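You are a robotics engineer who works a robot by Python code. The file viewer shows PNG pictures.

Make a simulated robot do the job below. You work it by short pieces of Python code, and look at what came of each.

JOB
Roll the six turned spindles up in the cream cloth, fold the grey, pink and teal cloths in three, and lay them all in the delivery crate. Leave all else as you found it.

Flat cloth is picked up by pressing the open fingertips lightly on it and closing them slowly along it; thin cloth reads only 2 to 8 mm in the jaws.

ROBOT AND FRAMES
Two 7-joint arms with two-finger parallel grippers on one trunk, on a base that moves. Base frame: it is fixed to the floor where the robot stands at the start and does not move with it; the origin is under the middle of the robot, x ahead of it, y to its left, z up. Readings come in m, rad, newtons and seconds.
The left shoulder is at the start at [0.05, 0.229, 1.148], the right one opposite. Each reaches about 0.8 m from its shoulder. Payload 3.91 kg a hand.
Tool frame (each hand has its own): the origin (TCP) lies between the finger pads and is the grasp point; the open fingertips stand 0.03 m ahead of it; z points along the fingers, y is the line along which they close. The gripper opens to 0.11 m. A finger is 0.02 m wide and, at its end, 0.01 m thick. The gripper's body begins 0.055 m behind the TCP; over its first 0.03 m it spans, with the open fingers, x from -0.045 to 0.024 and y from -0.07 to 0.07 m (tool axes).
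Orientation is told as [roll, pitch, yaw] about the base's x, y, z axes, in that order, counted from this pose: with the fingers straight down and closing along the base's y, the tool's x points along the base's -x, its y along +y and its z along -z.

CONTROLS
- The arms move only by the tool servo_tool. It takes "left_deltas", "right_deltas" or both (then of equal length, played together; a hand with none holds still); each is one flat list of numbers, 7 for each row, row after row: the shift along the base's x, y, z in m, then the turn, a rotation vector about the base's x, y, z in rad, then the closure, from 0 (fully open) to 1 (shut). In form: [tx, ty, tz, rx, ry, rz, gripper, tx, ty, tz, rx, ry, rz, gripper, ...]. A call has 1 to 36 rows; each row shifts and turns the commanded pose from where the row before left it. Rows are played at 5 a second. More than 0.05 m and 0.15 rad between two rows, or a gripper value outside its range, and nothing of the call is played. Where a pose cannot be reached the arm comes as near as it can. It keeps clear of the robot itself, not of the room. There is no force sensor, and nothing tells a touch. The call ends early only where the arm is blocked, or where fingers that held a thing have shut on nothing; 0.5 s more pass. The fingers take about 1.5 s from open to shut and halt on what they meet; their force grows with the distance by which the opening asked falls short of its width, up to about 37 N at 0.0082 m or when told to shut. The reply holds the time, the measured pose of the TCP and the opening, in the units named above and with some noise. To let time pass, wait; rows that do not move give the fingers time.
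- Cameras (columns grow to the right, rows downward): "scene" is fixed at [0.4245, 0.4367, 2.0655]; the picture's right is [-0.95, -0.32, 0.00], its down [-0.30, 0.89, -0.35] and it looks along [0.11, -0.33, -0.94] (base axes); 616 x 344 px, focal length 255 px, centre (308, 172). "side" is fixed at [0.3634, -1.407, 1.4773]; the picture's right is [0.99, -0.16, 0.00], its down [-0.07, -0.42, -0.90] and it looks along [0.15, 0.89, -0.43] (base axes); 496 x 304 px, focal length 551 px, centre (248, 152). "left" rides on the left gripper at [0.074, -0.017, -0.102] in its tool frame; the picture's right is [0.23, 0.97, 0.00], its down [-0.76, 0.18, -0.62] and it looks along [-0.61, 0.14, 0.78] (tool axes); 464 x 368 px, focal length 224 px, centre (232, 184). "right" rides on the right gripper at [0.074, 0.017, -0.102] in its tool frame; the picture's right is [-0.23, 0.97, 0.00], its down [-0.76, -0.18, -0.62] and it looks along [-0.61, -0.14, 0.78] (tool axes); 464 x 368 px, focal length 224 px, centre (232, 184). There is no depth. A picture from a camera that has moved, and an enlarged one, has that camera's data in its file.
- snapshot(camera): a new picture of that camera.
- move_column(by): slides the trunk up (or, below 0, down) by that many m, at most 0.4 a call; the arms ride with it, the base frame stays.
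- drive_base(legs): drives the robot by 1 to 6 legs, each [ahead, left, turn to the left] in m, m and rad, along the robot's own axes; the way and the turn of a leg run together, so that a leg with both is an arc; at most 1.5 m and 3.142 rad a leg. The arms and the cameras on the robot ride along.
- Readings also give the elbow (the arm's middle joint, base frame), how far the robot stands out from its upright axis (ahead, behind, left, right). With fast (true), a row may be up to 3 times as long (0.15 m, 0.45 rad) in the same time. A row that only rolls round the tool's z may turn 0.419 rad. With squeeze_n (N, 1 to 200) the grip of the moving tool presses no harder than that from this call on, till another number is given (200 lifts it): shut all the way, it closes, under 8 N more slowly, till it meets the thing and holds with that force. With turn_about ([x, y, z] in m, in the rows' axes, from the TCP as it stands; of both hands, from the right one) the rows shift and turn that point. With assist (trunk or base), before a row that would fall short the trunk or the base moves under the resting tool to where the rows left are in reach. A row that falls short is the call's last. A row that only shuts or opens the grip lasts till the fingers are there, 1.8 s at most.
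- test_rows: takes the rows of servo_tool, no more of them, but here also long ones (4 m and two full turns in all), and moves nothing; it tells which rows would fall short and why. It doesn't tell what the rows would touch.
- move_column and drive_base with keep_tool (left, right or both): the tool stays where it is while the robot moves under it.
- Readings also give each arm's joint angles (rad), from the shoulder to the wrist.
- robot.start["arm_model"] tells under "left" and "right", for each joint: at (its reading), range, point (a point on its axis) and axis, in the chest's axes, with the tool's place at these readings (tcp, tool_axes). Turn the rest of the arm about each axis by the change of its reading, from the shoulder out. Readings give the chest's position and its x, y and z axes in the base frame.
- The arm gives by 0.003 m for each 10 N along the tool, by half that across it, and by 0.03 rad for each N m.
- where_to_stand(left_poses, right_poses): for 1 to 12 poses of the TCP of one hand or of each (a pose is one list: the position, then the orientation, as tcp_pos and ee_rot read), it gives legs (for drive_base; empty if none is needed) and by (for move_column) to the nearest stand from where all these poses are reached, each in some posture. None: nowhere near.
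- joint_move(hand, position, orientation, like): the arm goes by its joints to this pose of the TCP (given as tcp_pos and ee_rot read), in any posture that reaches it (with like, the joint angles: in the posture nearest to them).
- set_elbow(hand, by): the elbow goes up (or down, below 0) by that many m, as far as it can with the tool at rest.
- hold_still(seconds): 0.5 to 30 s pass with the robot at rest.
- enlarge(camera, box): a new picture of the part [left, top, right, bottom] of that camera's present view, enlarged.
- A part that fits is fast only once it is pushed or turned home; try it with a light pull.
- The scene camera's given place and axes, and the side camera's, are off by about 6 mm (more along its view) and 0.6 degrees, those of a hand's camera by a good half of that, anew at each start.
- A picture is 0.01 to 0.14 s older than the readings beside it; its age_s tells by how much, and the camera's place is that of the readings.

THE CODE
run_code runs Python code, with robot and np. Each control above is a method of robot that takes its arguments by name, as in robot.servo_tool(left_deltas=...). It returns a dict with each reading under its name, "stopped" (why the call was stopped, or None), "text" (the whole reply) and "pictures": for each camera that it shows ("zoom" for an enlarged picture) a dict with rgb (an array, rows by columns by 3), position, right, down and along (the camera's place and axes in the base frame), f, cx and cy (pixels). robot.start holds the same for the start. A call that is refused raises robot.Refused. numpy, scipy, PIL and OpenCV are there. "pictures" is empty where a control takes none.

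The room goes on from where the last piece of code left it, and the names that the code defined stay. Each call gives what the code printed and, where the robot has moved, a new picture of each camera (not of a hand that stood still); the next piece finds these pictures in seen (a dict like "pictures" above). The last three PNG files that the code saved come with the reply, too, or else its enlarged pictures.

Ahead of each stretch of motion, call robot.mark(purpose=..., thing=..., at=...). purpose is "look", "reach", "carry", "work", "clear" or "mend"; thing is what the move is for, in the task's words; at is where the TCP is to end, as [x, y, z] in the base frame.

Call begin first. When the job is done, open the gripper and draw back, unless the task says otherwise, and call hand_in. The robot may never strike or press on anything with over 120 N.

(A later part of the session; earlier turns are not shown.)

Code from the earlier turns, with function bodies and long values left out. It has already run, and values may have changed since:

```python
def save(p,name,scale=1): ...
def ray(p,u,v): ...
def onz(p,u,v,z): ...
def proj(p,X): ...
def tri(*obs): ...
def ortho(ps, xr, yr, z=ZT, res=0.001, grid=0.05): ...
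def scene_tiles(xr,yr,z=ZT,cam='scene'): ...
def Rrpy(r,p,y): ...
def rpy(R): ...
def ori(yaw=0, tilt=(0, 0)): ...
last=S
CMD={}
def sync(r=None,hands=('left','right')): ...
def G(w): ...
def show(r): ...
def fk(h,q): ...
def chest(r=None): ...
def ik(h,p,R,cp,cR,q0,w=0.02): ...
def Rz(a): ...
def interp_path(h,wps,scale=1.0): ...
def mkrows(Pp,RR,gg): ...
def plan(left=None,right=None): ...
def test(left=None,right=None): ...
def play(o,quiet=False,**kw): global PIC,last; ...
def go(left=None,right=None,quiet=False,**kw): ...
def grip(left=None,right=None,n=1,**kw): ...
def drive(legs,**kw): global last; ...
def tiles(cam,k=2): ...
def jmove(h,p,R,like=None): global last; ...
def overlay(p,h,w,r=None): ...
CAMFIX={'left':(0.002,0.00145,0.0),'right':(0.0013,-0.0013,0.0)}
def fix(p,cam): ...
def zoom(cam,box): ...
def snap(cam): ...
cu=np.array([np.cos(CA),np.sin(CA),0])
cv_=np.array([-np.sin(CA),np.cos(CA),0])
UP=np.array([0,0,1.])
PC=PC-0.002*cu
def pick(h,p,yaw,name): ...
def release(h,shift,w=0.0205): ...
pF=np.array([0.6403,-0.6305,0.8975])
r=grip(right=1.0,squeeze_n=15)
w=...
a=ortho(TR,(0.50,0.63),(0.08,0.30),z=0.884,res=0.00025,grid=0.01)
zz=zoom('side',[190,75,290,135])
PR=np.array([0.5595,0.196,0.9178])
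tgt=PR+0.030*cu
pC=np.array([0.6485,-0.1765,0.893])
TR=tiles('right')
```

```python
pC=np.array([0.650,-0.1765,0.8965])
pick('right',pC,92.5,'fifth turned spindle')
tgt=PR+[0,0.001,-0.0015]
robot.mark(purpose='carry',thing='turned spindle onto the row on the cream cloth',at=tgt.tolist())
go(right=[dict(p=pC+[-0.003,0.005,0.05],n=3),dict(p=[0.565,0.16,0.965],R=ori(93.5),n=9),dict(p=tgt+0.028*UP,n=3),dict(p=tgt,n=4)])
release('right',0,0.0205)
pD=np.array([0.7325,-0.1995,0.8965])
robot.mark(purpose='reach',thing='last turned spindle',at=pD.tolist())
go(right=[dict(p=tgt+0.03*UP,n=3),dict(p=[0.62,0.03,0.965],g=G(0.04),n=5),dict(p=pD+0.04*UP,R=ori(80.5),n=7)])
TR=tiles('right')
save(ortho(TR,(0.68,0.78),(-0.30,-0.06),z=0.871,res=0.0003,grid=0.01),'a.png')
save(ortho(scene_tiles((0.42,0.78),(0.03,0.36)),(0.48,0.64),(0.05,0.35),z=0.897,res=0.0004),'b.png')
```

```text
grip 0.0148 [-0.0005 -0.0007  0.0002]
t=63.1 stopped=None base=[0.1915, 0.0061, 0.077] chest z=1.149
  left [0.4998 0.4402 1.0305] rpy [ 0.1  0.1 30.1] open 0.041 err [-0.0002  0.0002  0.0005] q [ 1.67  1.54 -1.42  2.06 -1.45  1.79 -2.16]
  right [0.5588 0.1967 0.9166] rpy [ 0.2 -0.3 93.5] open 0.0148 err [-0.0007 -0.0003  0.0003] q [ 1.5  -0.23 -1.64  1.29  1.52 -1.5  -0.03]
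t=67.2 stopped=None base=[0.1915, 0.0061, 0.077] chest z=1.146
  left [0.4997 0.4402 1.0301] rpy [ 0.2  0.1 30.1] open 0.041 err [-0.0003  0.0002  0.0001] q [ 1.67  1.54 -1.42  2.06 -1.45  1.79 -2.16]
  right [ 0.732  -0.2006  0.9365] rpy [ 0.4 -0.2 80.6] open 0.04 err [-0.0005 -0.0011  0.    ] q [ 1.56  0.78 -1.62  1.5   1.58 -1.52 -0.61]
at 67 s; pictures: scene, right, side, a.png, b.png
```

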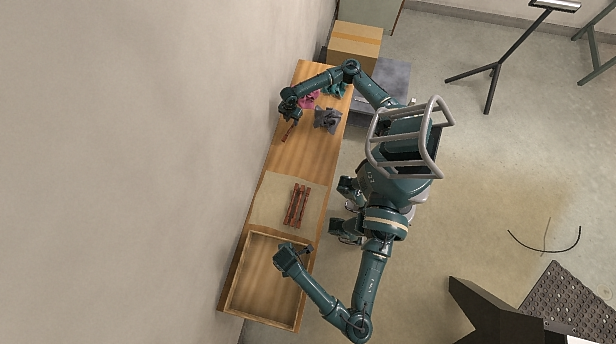

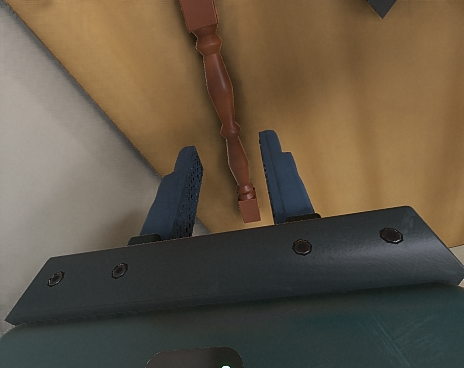

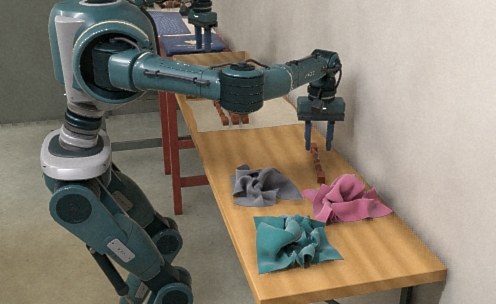

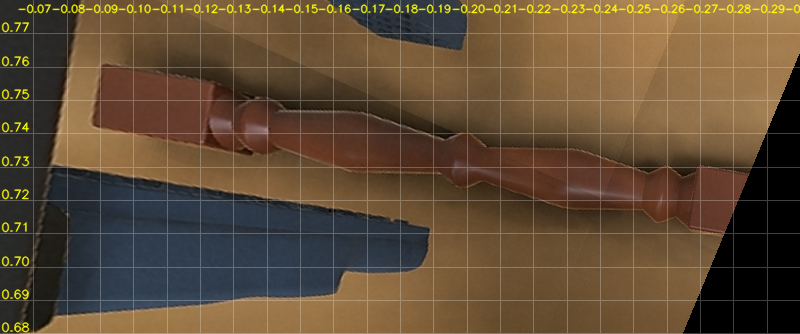

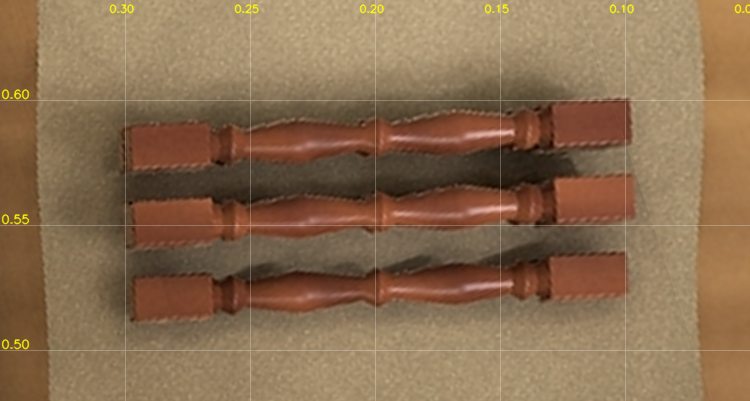

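```python
pD=np.array([0.7325,-0.1990,0.8965])
pick('right',pD,80.3,'last turned spindle')
tgt=PR-0.030*cu+[0,0.0015,-0.0015]
robot.mark(purpose='carry',thing='turned spindle onto the row on the cream cloth',at=tgt.tolist())
go(right=[dict(p=pD+[-0.005,0.005,0.05],n=3),dict(p=[0.538,0.16,0.965],R=ori(93.5),n=10),dict(p=tgt+0.028*UP,n=3),dict(p=tgt,n=4)])
release('right',0,0.0205)
sq=np.array([0.5595,0.197,0.899])
robot.mark(purpose='reach',thing='the six spindles, to draw them together',at=sq.tolist())
go(right=[dict(p=tgt+0.024*UP,n=3),dict(p=sq+0.047*UP,g=G(0.092),n=6)])
TR=tiles('right')
save(ortho(TR,(0.49,0.63),(0.08,0.32),z=0.892,res=0.0003,grid=0.01),'a.png')
save(zoom('side',[190,75,290,135]),'b.png',2)
```

```text
grip 0.0148 [-0.0005 -0.0005  0.0006]
t=74.9 stopped=None base=[0.1915, 0.0061, 0.077] chest z=1.148
  left [0.4998 0.4402 1.0305] rpy [ 0.1  0.1 30.1] open 0.041 err [-0.0002  0.0002  0.0005] q [ 1.67  1.54 -1.42  2.06 -1.45  1.79 -2.16]
  right [0.529  0.1948 0.9166] rpy [ 0.1 -0.4 93.4] open 0.0148 err [-0.0006 -0.0009  0.0003] q [ 1.52 -0.22 -1.65  1.4   1.53 -1.49  0.07]
t=77.7 stopped=None base=[0.1915, 0.0061, 0.077] chest z=1.148
  left [0.4998 0.4402 1.0305] rpy [ 0.1  0.1 30.1] open 0.041 err [-0.0002  0.0002  0.0005] q [ 1.67  1.54 -1.42  2.06 -1.45  1.79 -2.16]
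  right [0.5588 0.1965 0.9461] rpy [ 0.2 -0.4 93.3] open 0.0918 err [-0.0007 -0.0005  0.0001] q [ 1.56 -0.22 -1.59  1.3   1.56 -1.54 -0.02]
at 78 s; pictures: scene, right, side, a.png, b.png
```

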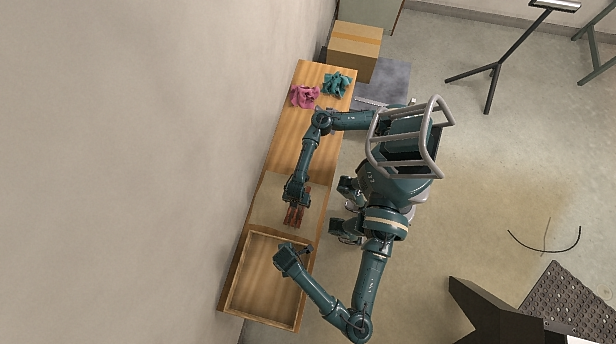

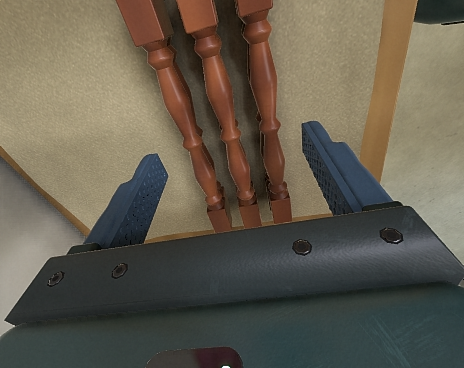

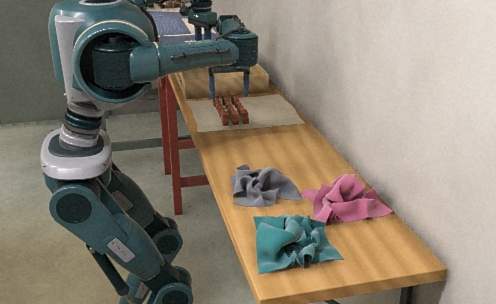

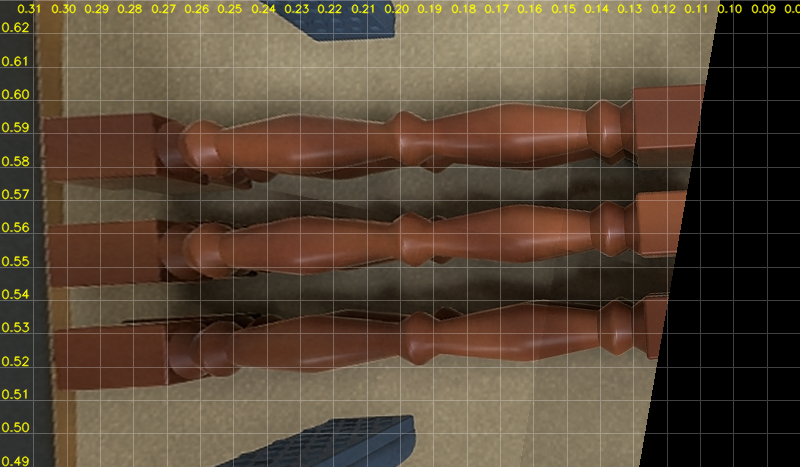

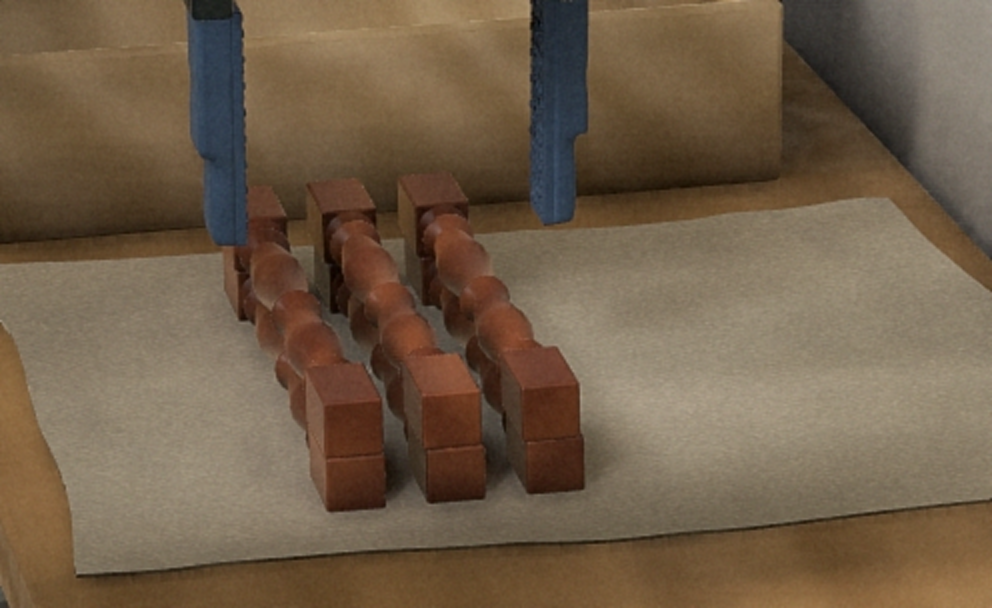

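```python
sq=np.array([0.5593,0.197,0.899])
go(right=[dict(p=sq,g=G(0.084),n=4)],quiet=True)
robot.mark(purpose='work',thing='the six spindles, drawn together',at=sq.tolist())
ws=np.arange(0.080,0.047,-0.004)
o={'right':np.array([np.r_[np.zeros(6),G(w)] for w in ws])}
r=play(o,squeeze_n=10)
save(zoom('side',[190,75,290,135]),'b.png',2)
```

```text
t=82.0 stopped=None base=[0.1915, 0.0061, 0.077] chest z=1.149
  left [0.4998 0.4402 1.0305] rpy [ 0.1  0.1 30.1] open 0.041 err [-0.0002  0.0002  0.0005] q [ 1.67  1.54 -1.42  2.06 -1.45  1.79 -2.16]
  right [0.559  0.1959 0.8995] rpy [ 0.1 -0.4 93.3] open 0.0515 err [-0.0003 -0.0011  0.0005] q [ 1.48 -0.23 -1.67  1.28  1.51 -1.46 -0.03]
at 82 s; pictures: scene, right, side, b.png
```

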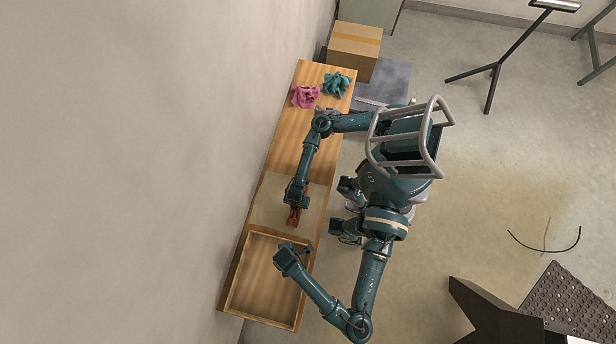

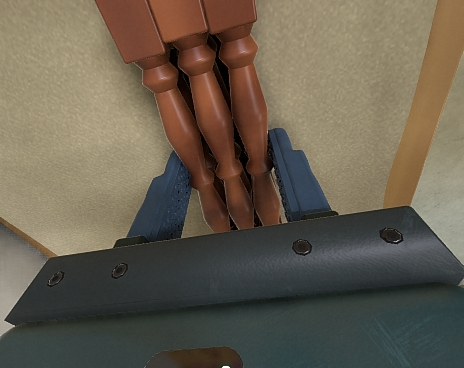

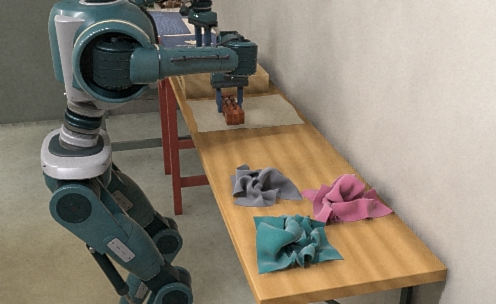

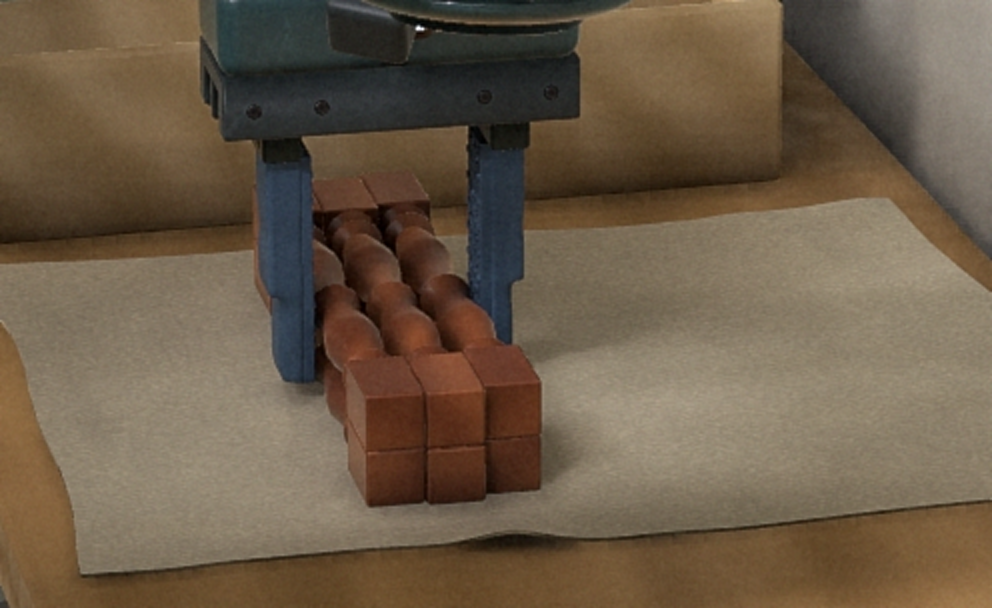

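```python
def tcp(tip,R): return np.array(tip,float)-0.03*R[:,2]
robot.mark(purpose='clear',thing='the six spindles',at=[0.5593,0.197,0.96])
grip(right=G(0.068),quiet=True,squeeze_n=200)
db=np.array([0.10-0.1915,0.169-0.0061,0])
Rn=ori(3.5,(10,0))
hl=np.array([0.448,0.295,0.99])-db; hr=np.array([0.46,0.09,0.99])-db
robot.mark(purpose='reach',thing='near edge of the cream cloth',at=[0.46,0.09,0.89])
wl=[dict(n=6),dict(p=hl,R=Rn,g=G(0.035),n=10)]
wr=[dict(p=[0.5593,0.197,0.955],n=3),dict(p=hr,R=Rn,g=G(0.035),n=13)]
test(wl,wr)
go(wl,wr)
leg=Rz(-0.077)@db
drive([[leg[0],leg[1],-0.01]])
```

```text
19 rows: every row is in reach
t=87.2 stopped=None base=[0.1915, 0.0061, 0.077] chest z=1.148
  left [0.5394 0.1322 0.9905] rpy [ 0.2 -9.9  3.6] open 0.0349 err [-0.0001  0.0001  0.0005] q [ 1.66  0.64 -1.56  2.23 -1.64  1.59 -1.57]
  right [ 0.5508 -0.0738  0.9901] rpy [  0.4 -10.3   3.2] open 0.0338 err [-0.0007 -0.0009  0.0001] q [ 1.66  0.69 -1.55  2.27  1.49 -1.58  1.6 ]
t=89.6 stopped=None base=[0.1013, 0.1703, 0.064] chest z=1.148
  left [0.4491 0.2914 0.9904] rpy [ 0.1 -9.9  3. ] open 0.0349 err [0. 0. 0.] q [ 1.66  0.64 -1.56  2.23 -1.64  1.58 -1.57]
  right [0.4589 0.0848 0.99  ] rpy [  0.4 -10.3   2.8] open 0.0338 err [0. 0. 0.] q [ 1.66  0.69 -1.55  2.27  1.49 -1.58  1.6 ]
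at 90 s; pictures: scene, right, left, side
```

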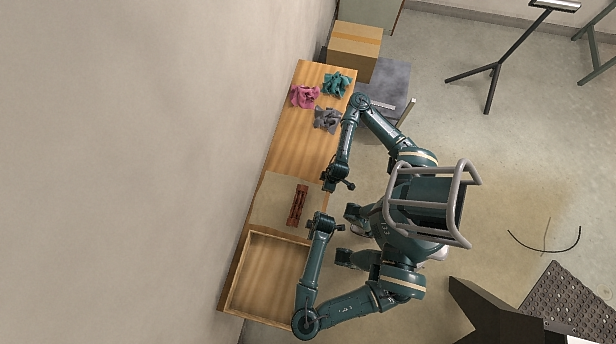

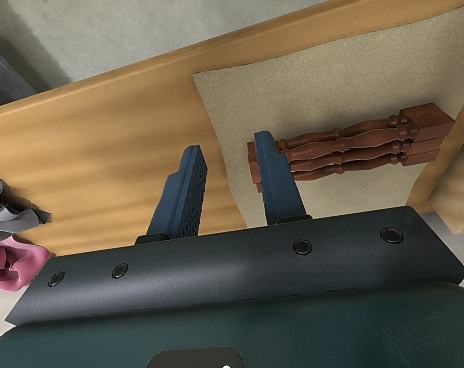

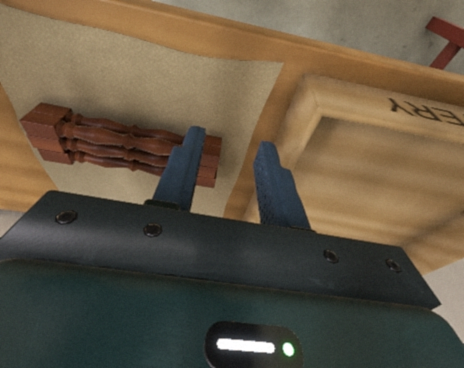

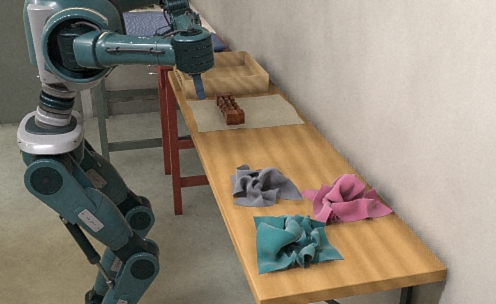

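```python
TL=tiles('left');TR=tiles('right')
ZL,ZR=0.858,0.863
save(ortho(TL,(0.39,0.62),(0.03,0.38),z=ZL+0.001,res=0.0004,grid=0.02),'a.png')
save(ortho(TR,(0.39,0.62),(0.03,0.38),z=ZR+0.001,res=0.0004,grid=0.02),'b.png')
```

```text
at 90 s; pictures: a.png, b.png
```

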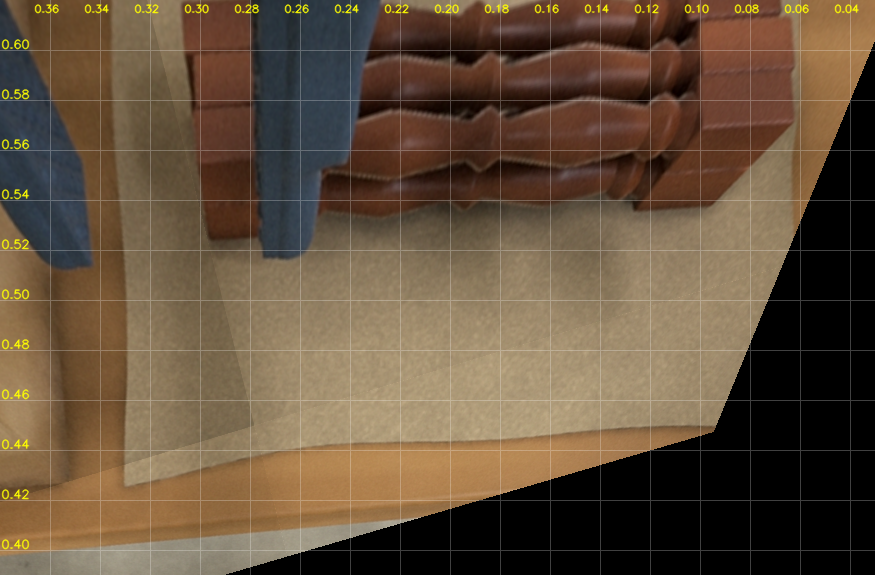

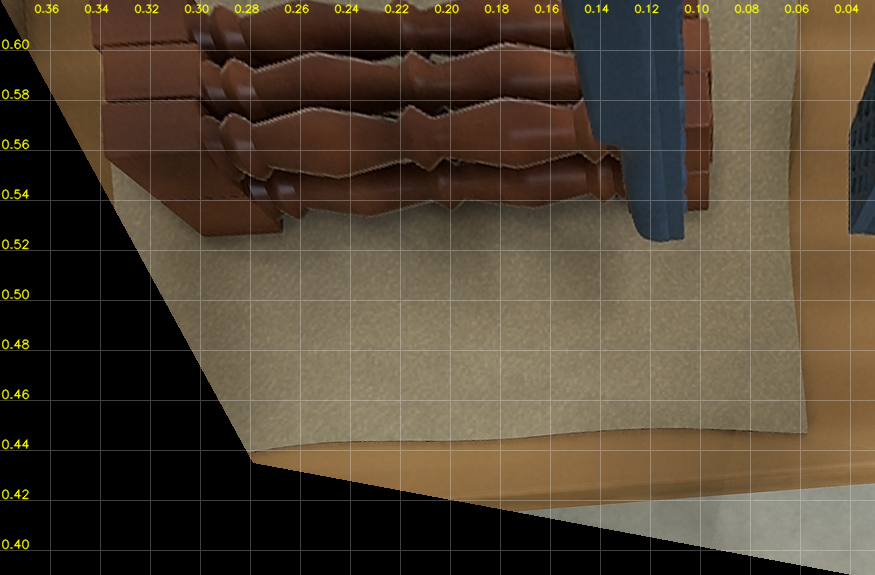

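```python
robot.mark(purpose='reach',thing='near corners of the cream cloth',at=tcp([0.463,0.091,ZR+0.002],Rn).tolist())
r=robot.hold_still(seconds=0.5) if False else last
go(left=[dict(p=tcp([0.451,0.297,ZL+0.012],Rn),R=Rn,n=4),dict(p=tcp([0.451,0.297,ZL+0.002],Rn),n=3)],
   right=[dict(p=tcp([0.464,0.091,ZR+0.012],Rn),R=Rn,n=4),dict(p=tcp([0.464,0.091,ZR+0.002],Rn),n=3)])
save(np.hstack([zoom('left',[150,100,320,235])['rgb'],zoom('right',[150,100,320,235])['rgb']]),'a.png')
save(zoom('side',[170,80,270,140]),'b.png',2)
```

```text
t=91.2 stopped=None base=[0.1011, 0.1706, 0.064] chest z=1.148
  left [0.4459 0.2966 0.8906] rpy [ 0.3 -9.9  3.5] open 0.0349 err [0.0001 0.     0.0011] q [ 1.46  0.65 -1.72  2.22 -1.94  1.46 -1.54]
  right [0.4588 0.0912 0.8948] rpy [ 0.1 -9.9  3.3] open 0.0338 err [-0.      0.0006  0.0003] q [ 1.46  0.65 -1.7   2.23  1.2  -1.47  1.62]
at 91 s; pictures: scene, right, left, side, a.png, b.png
```

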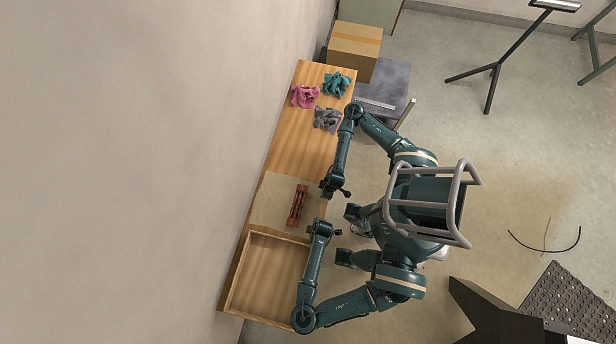

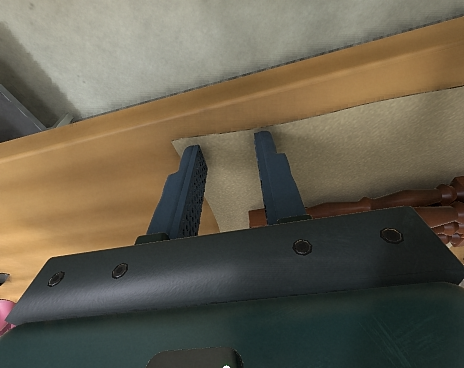

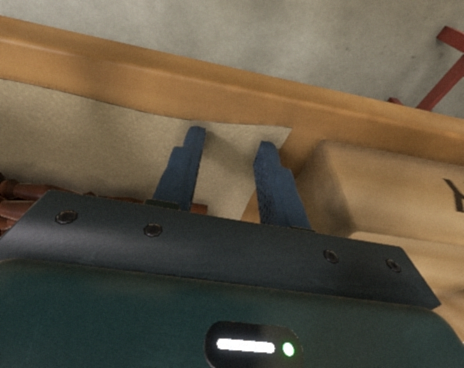

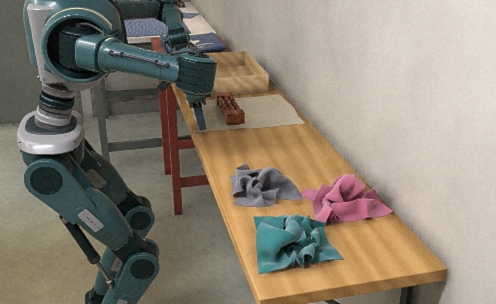

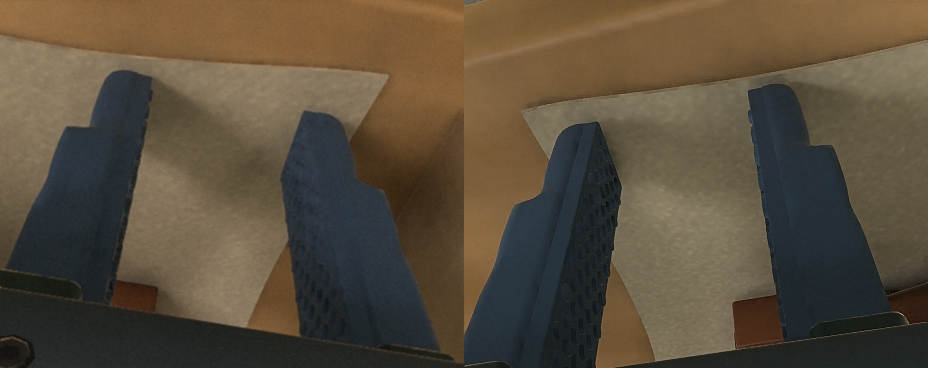

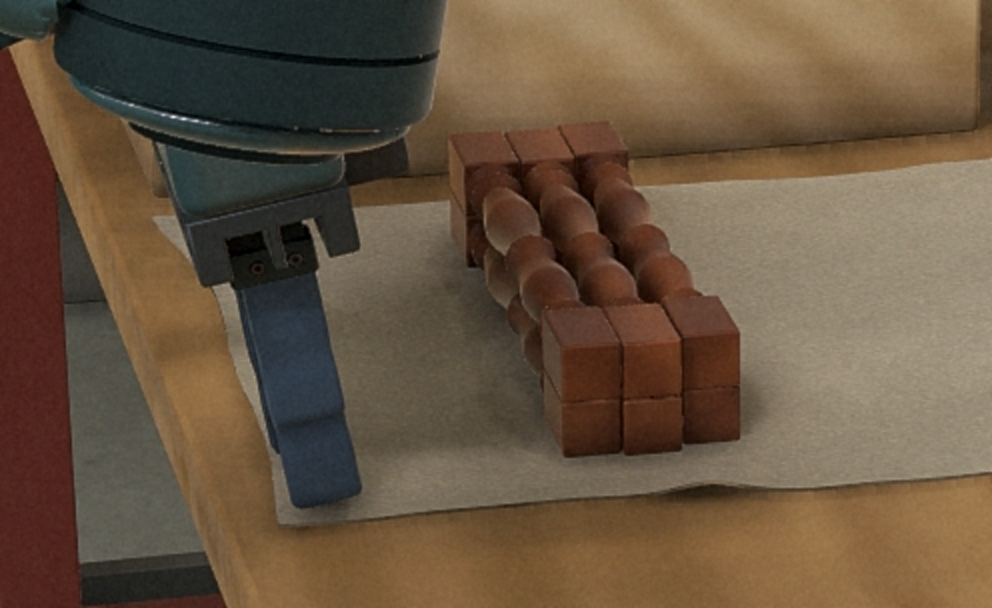

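```python
def nudge(left=None,right=None,n=1,**kw):
    o={h:np.tile(np.r_[np.array(d,float)/n,0,0,0,CMD[h]['g']],(n,1)) for h,d in (('left',left),('right',right)) if d is not None}
    return play(o,**kw)
r=nudge([0,0,-0.001],[0,0,-0.002])
```

```text
t=91.6 stopped=None base=[0.1011, 0.1706, 0.064] chest z=1.148
  left [0.4458 0.2967 0.8905] rpy [ 0.3 -9.9  3.5] open 0.0349 err [-0.      0.0001  0.002 ] q [ 1.46  0.65 -1.72  2.22 -1.95  1.46 -1.54]
  right [0.4589 0.091  0.8938] rpy [  0.1 -10.    3.3] open 0.0338 err [0.0001 0.0004 0.0013] q [ 1.46  0.65 -1.71  2.23  1.2  -1.47  1.62]
at 92 s; pictures: scene, side
```

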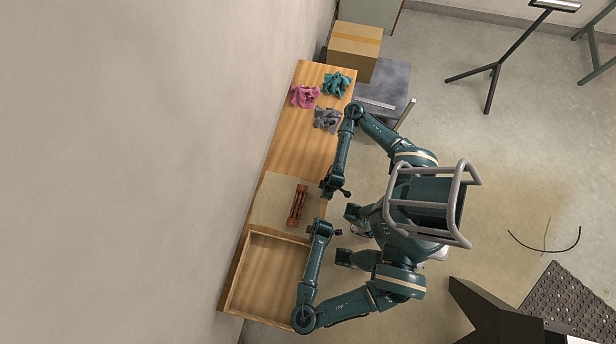

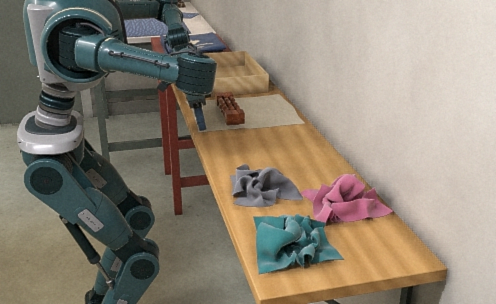

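```python
def pinch(shifts,w0,step=0.004,**kw):
    n=int(np.floor(w0/step)); ws=np.linspace(w0,0,n+1)[1:]
    o={h:np.array([np.r_[np.array(d,float)/n,0,0,0,G(w)] for w in ws]+[np.r_[np.zeros(6),1.0]]) for h,d in shifts.items()}
    return play(o,**kw)
def handpics(name='a.png',box=(130,80,340,246)):
    save(np.hstack([zoom('left',box)['rgb'],zoom('right',box)['rgb']]),name)
robot.mark(purpose='work',thing='near edge of the cream cloth, pinched',at=CMD['right']['p'].tolist())
r=pinch({'left':-0.013*cv_,'right':0.013*cv_},0.035)
handpics(); save(zoom('side',[170,80,270,140]),'b.png',2)
```

```text
t=93.6 stopped=None base=[0.1011, 0.1706, 0.064] chest z=1.149
  left [0.4469 0.2844 0.8907] rpy [  0.3 -10.3   3.6] open 0.0076 err [0.0003 0.0008 0.0022] q [ 1.46  0.6  -1.72  2.2  -1.95  1.47 -1.51]
  right [0.4575 0.1035 0.8938] rpy [  0.1 -10.2   3.6] open 0.0025 err [-0.0005 -0.0001  0.0013] q [ 1.47  0.6  -1.72  2.21  1.2  -1.47  1.65]
at 94 s; pictures: scene, right, left, side, a.png, b.png
```

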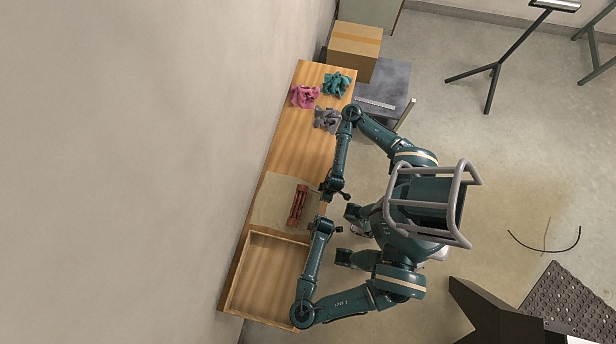

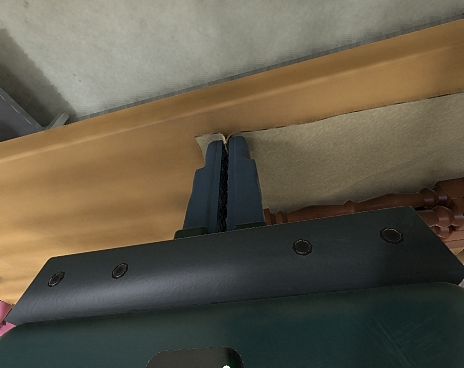

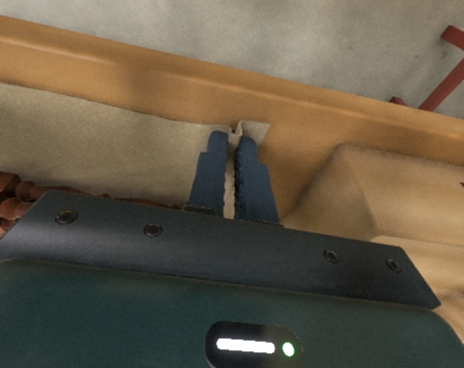

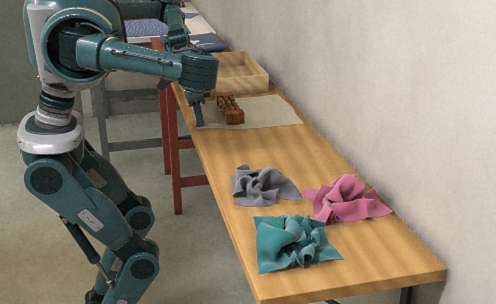

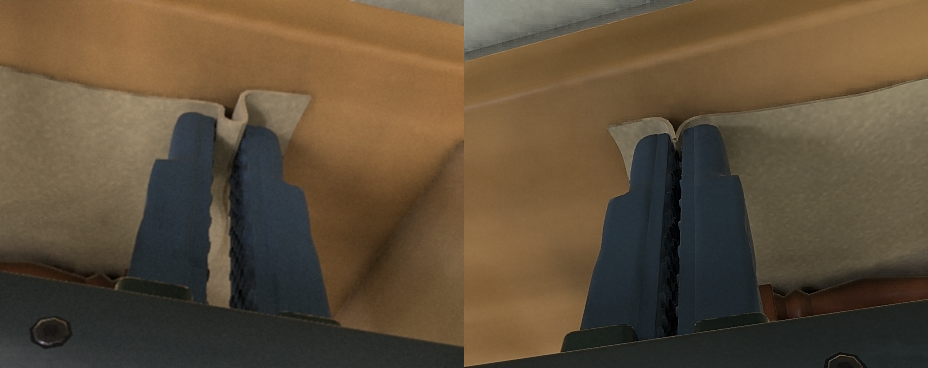

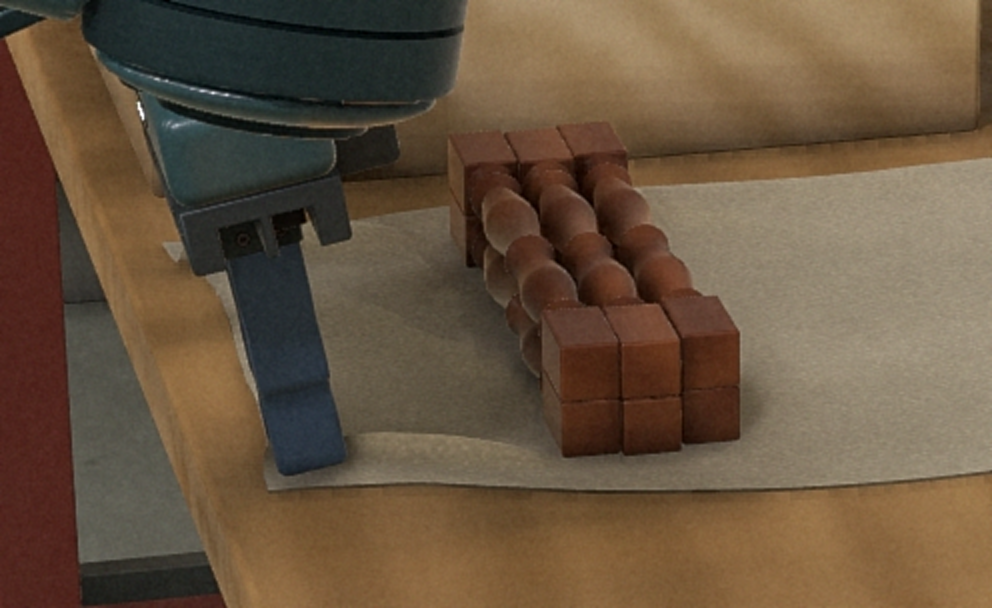

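```python
def tip(h): return CMD[h]['p']+0.03*CMD[h]['R'][:,2]
ZH={'left':0.858,'right':0.8615}
H0={h:tip(h)+0.073*cu for h in ZH}
for h in ZH: H0[h][2]=ZH[h]
def arc(pts,H0=H0,yaw=3.5,dy=0):
    out={}
    for h in H0:
        w=[]
        for p in pts:
            R=ori(yaw,(p[2],0)); s=(p[4] if len(p)>4 else 0)*(1 if h=='left' else -1)
            w.append(dict(p=tcp(H0[h]+p[0]*cu+p[1]*UP+s*cv_,R),R=R,n=p[3]))
        out[h]=w
    return out
for tl in (-25,-32,-40):
    w=arc([(-0.066,0.028,2,2),(-0.048,0.050,-6,2),(-0.025,0.062,-14,2),(0,0.064,-20,2),(0.026,0.05,tl,3)])
    test(**w)
```

```text
11 rows: every row is in reach
11 rows: every row is in reach
11 rows: every row is in reach
at 94 s; pictures: scene, side
```

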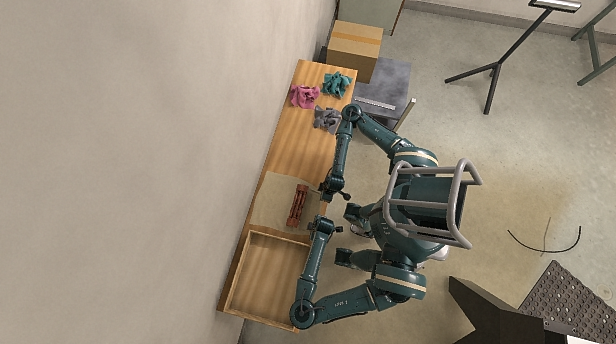

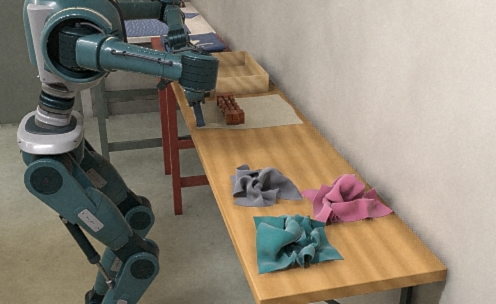

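```python
w=arc([(-0.067,0.026,-2,3),(-0.050,0.048,-15,2),(-0.028,0.061,-27,2),(-0.004,0.064,-36,3)])
robot.mark(purpose='work',thing='near flap of the cream cloth over the spindles',at=w['right'][-1]['p'].tolist())
go(**w)
handpics(box=(60,20,400,290)); save(zoom('side',[180,70,280,135]),'b.png',2)
```

```text
t=96.2 stopped=None base=[0.1011, 0.1706, 0.064] chest z=1.151
  left [0.5379 0.2894 0.9466] rpy [-0.6 35.9  3.4] open 0.0076 err [-0.0003 -0.0002  0.0003] q [ 1.51  0.32 -1.63  1.19 -1.1   1.87 -2.22]
  right [0.549  0.1098 0.9504] rpy [-0.7 35.7  3.4] open 0.0025 err [-0.0007  0.0002  0.0006] q [ 1.52  0.32 -1.63  1.21  2.04 -1.87  0.94]
at 96 s; pictures: scene, right, left, side, a.png, b.png
```

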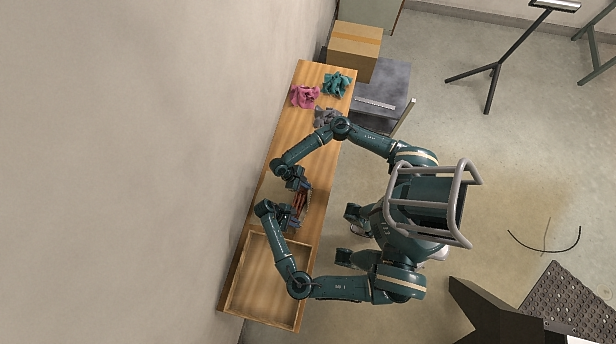

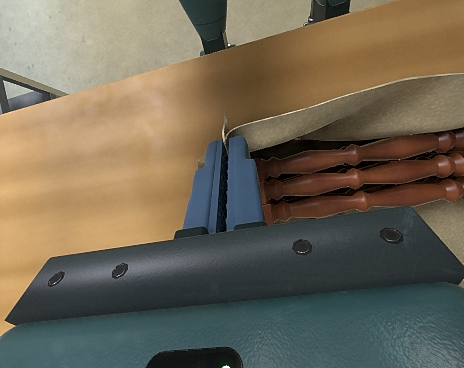

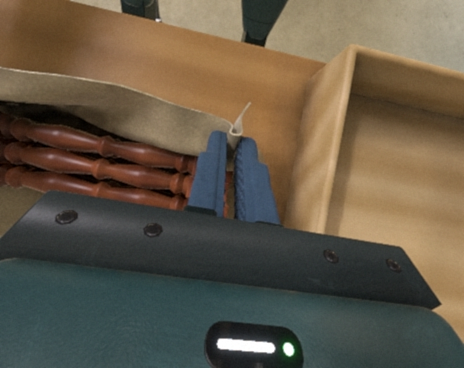

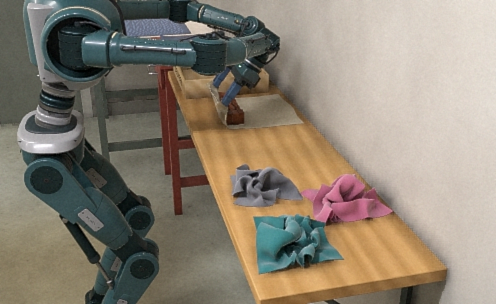

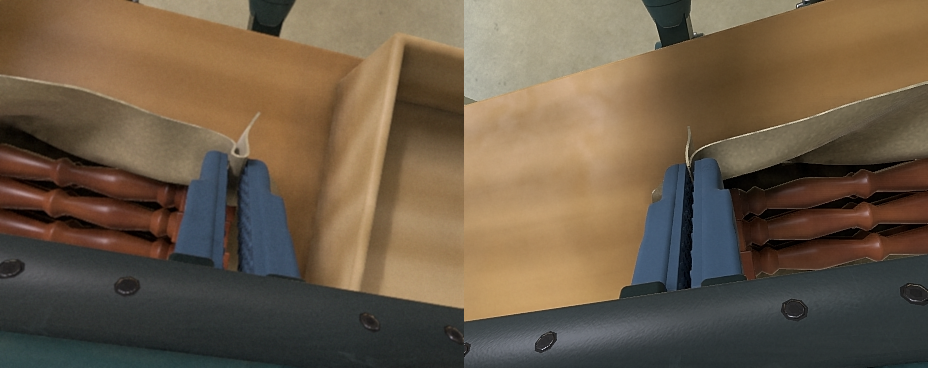

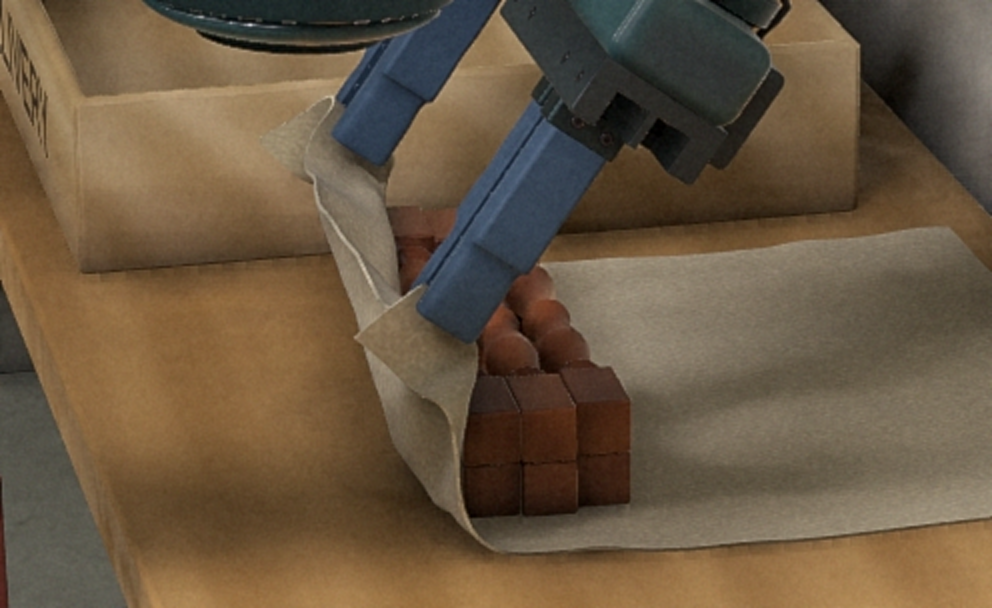

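```python
w=arc([(0.016,0.054,-48,4)])
t=test(**w)
if 'every row' not in t['text']:
    w=arc([(0.016,0.054,-42,4)]); test(**w)
go(**w)
handpics(box=(60,20,400,290)); save(zoom('side',[180,70,280,135]),'b.png',2)
```

```text
4 rows: every row is in reach
t=97.5 stopped=None base=[0.1011, 0.1706, 0.064] chest z=1.148
  left [0.5625 0.2914 0.9315] rpy [-0.8 48.   3.3] open 0.0076 err [-0.0004  0.0002 -0.0006] q [ 1.53  0.1  -1.9   0.73 -0.86  2.01 -2.49]
  right [0.5745 0.1111 0.9358] rpy [-1.1 47.7  3.1] open 0.0025 err [ 0.0002 -0.0001  0.0002] q [ 1.54  0.1  -1.91  0.74  2.3  -2.01  0.67]
at 98 s; pictures: scene, right, left, side, a.png, b.png
```

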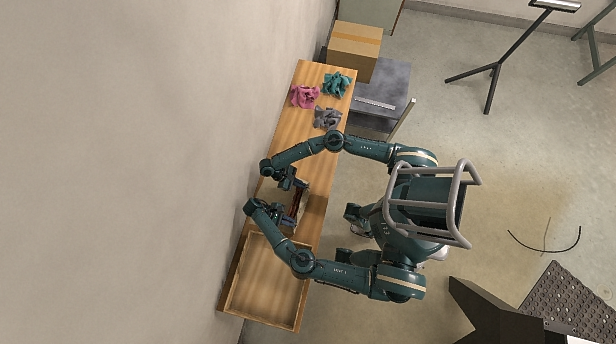

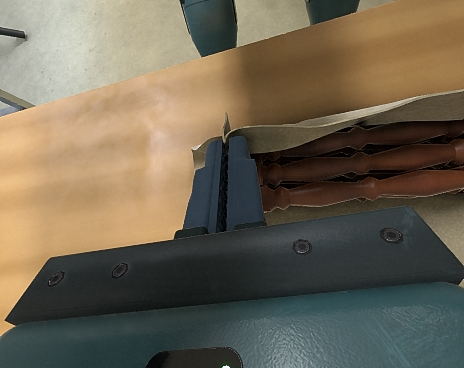

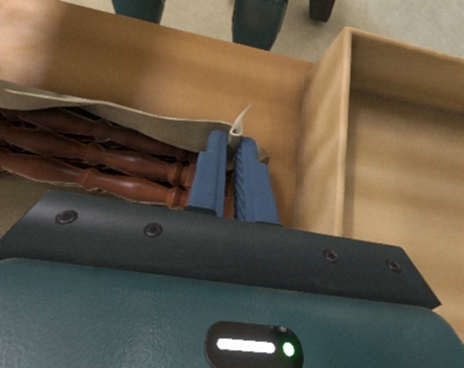

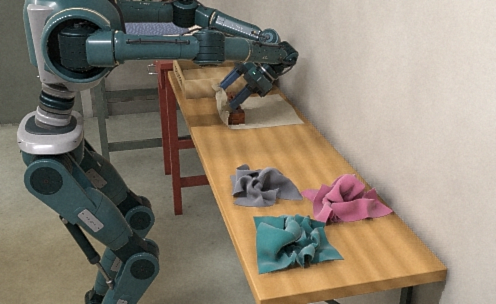

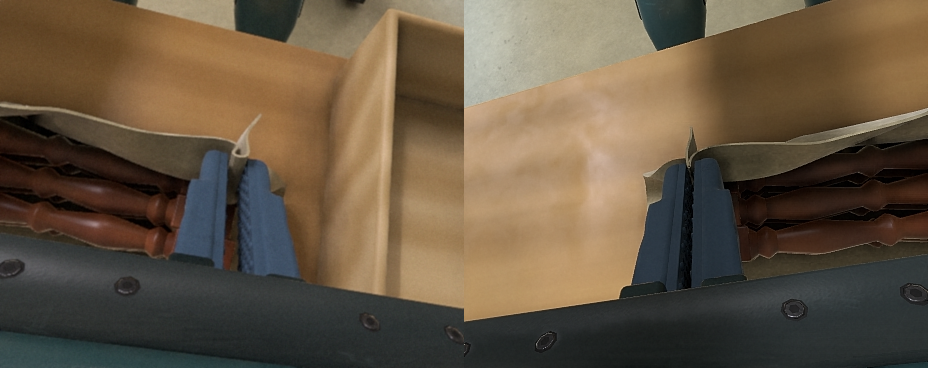

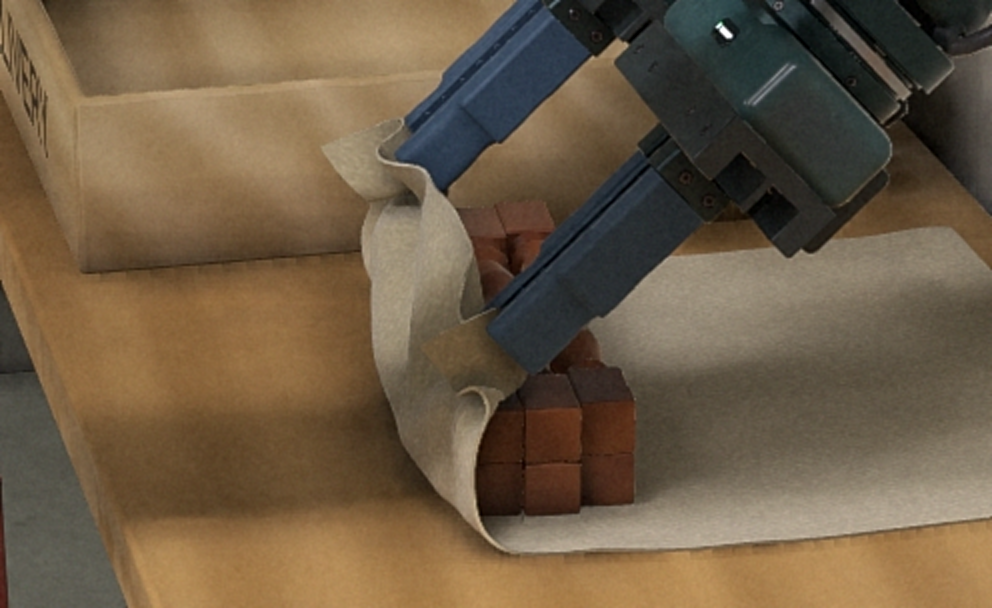

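```python
robot.mark(purpose='clear',thing='near flap of the cream cloth',at=(CMD['right']['p']+0.04*cu+0.02*UP).tolist())
p=CMD['right']['p'].copy()
go(right=[dict(p=p-0.008*cv_+0.002*cu,g=G(0.03),n=4),dict(p=p-0.01*cv_+0.035*cu+0.015*UP+[-0.012,0,0],R=ori(3.5,(-30,0)),n=4)])
handpics(box=(60,20,400,290)); save(zoom('side',[180,70,280,135]),'b.png',2)
```

```text
t=99.7 stopped=None base=[0.1011, 0.1706, 0.064] chest z=1.147
  left [0.5626 0.2914 0.9316] rpy [-0.7 47.9  3.3] open 0.0076 err [-0.0003  0.0002 -0.0005] q [ 1.53  0.1  -1.9   0.73 -0.86  2.   -2.49]
  right [0.5982 0.1038 0.9514] rpy [-0.5 30.2  3.4] open 0.0302 err [0.0004 0.0005 0.0008] q [ 1.68  0.23 -1.93  1.01  2.19 -1.75  0.73]
at 100 s; pictures: scene, right, side, a.png, b.png
```

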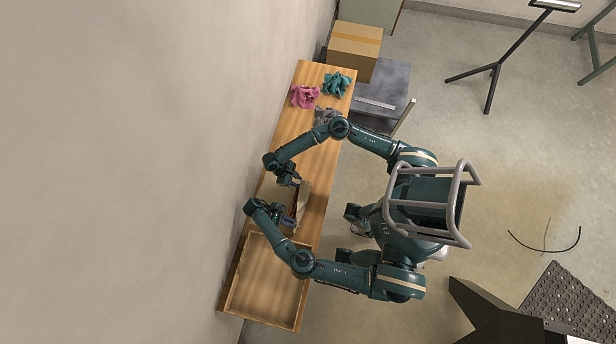

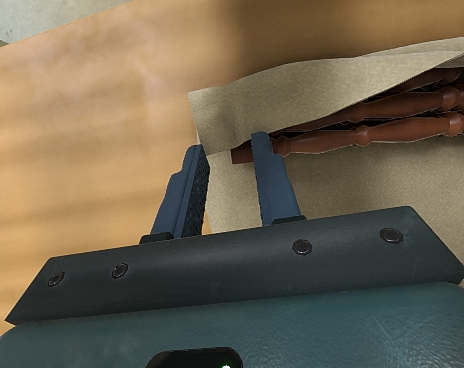

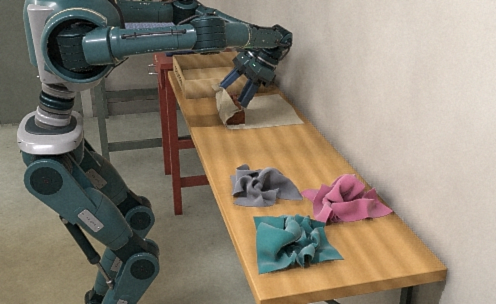

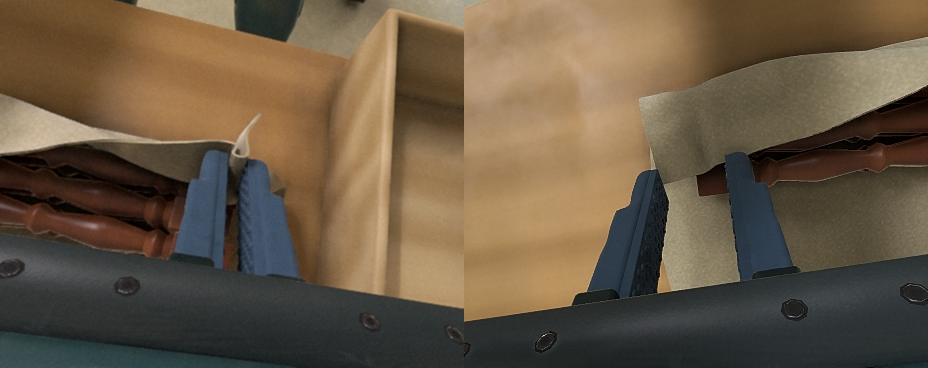

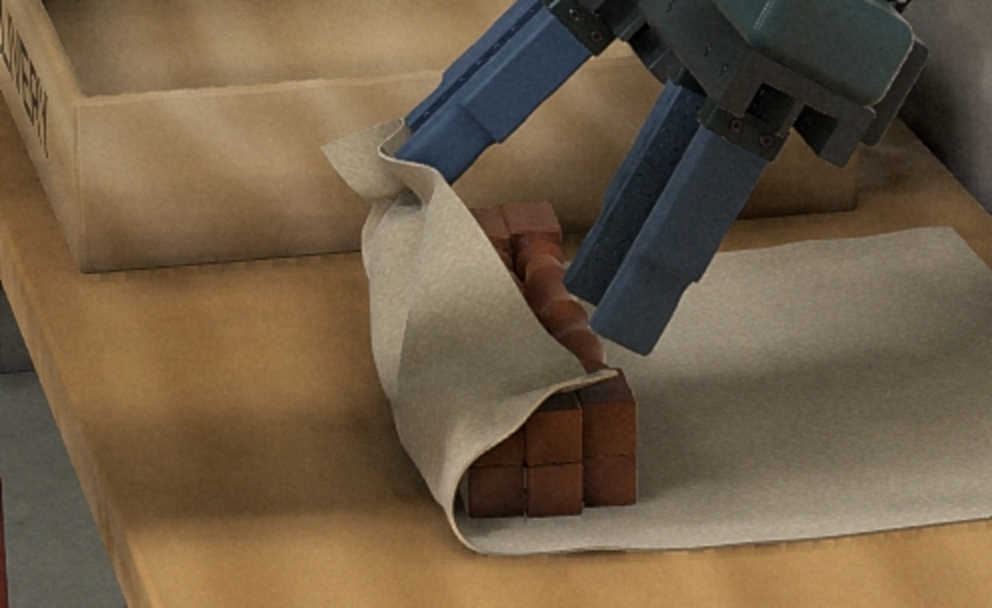

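```python
p=CMD['left']['p'].copy()
robot.mark(purpose='clear',thing='near flap of the cream cloth',at=(p+0.025*cu+0.015*UP).tolist())
go(left=[dict(p=p+0.008*cv_+0.002*cu,g=G(0.03),n=4),dict(p=p+0.01*cv_+0.035*cu+0.015*UP+[-0.012,0,0],R=ori(3.5,(-30,0)),n=4)],quiet=True)
Rf=ori(3.5,(16,0))
wl=[dict(p=[0.65,0.305,0.965],R=ori(3.5,(-5,0)),n=4),dict(p=tcp([0.730,0.309,0.905],Rf),R=Rf,g=G(0.035),n=4)]
wr=[dict(p=[0.66,0.103,0.965],R=ori(3.5,(-5,0)),n=4),dict(p=tcp([0.745,0.104,0.908],Rf),R=Rf,g=G(0.035),n=4)]
robot.mark(purpose='reach',thing='far corners of the cream cloth',at=wr[-1]['p'].tolist())
t=test(wl,wr); assert 'every row' in t['text']
go(wl,wr)
TL=tiles('left');TR=tiles('right')
save(np.vstack([ortho(TL,(0.66,0.82),(0.03,0.38),z=0.859,res=0.0004,grid=0.02),ortho(TR,(0.66,0.82),(0.03,0.38),z=0.8625,res=0.0004,grid=0.02)]),'a.png')
save(zoom('side',[200,70,330,150]),'b.png',2)
```

```text
8 rows: every row is in reach
t=104.1 stopped=None base=[0.1011, 0.1706, 0.064] chest z=1.147
  left [0.7215 0.3087 0.9339] rpy [  0.6 -16.1   3.3] open 0.0356 err [-0.0003  0.0004  0.0001] q [ 1.73  0.23 -2.    1.08 -1.46  1.12 -2.31]
  right [0.7372 0.1038 0.9368] rpy [  0.2 -15.8   3.4] open 0.0331 err [ 0.0004  0.0005 -0.    ] q [ 1.75  0.26 -2.03  1.09  1.72 -1.1   0.82]
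at 104 s; pictures: scene, right, left, side, a.png, b.png
```

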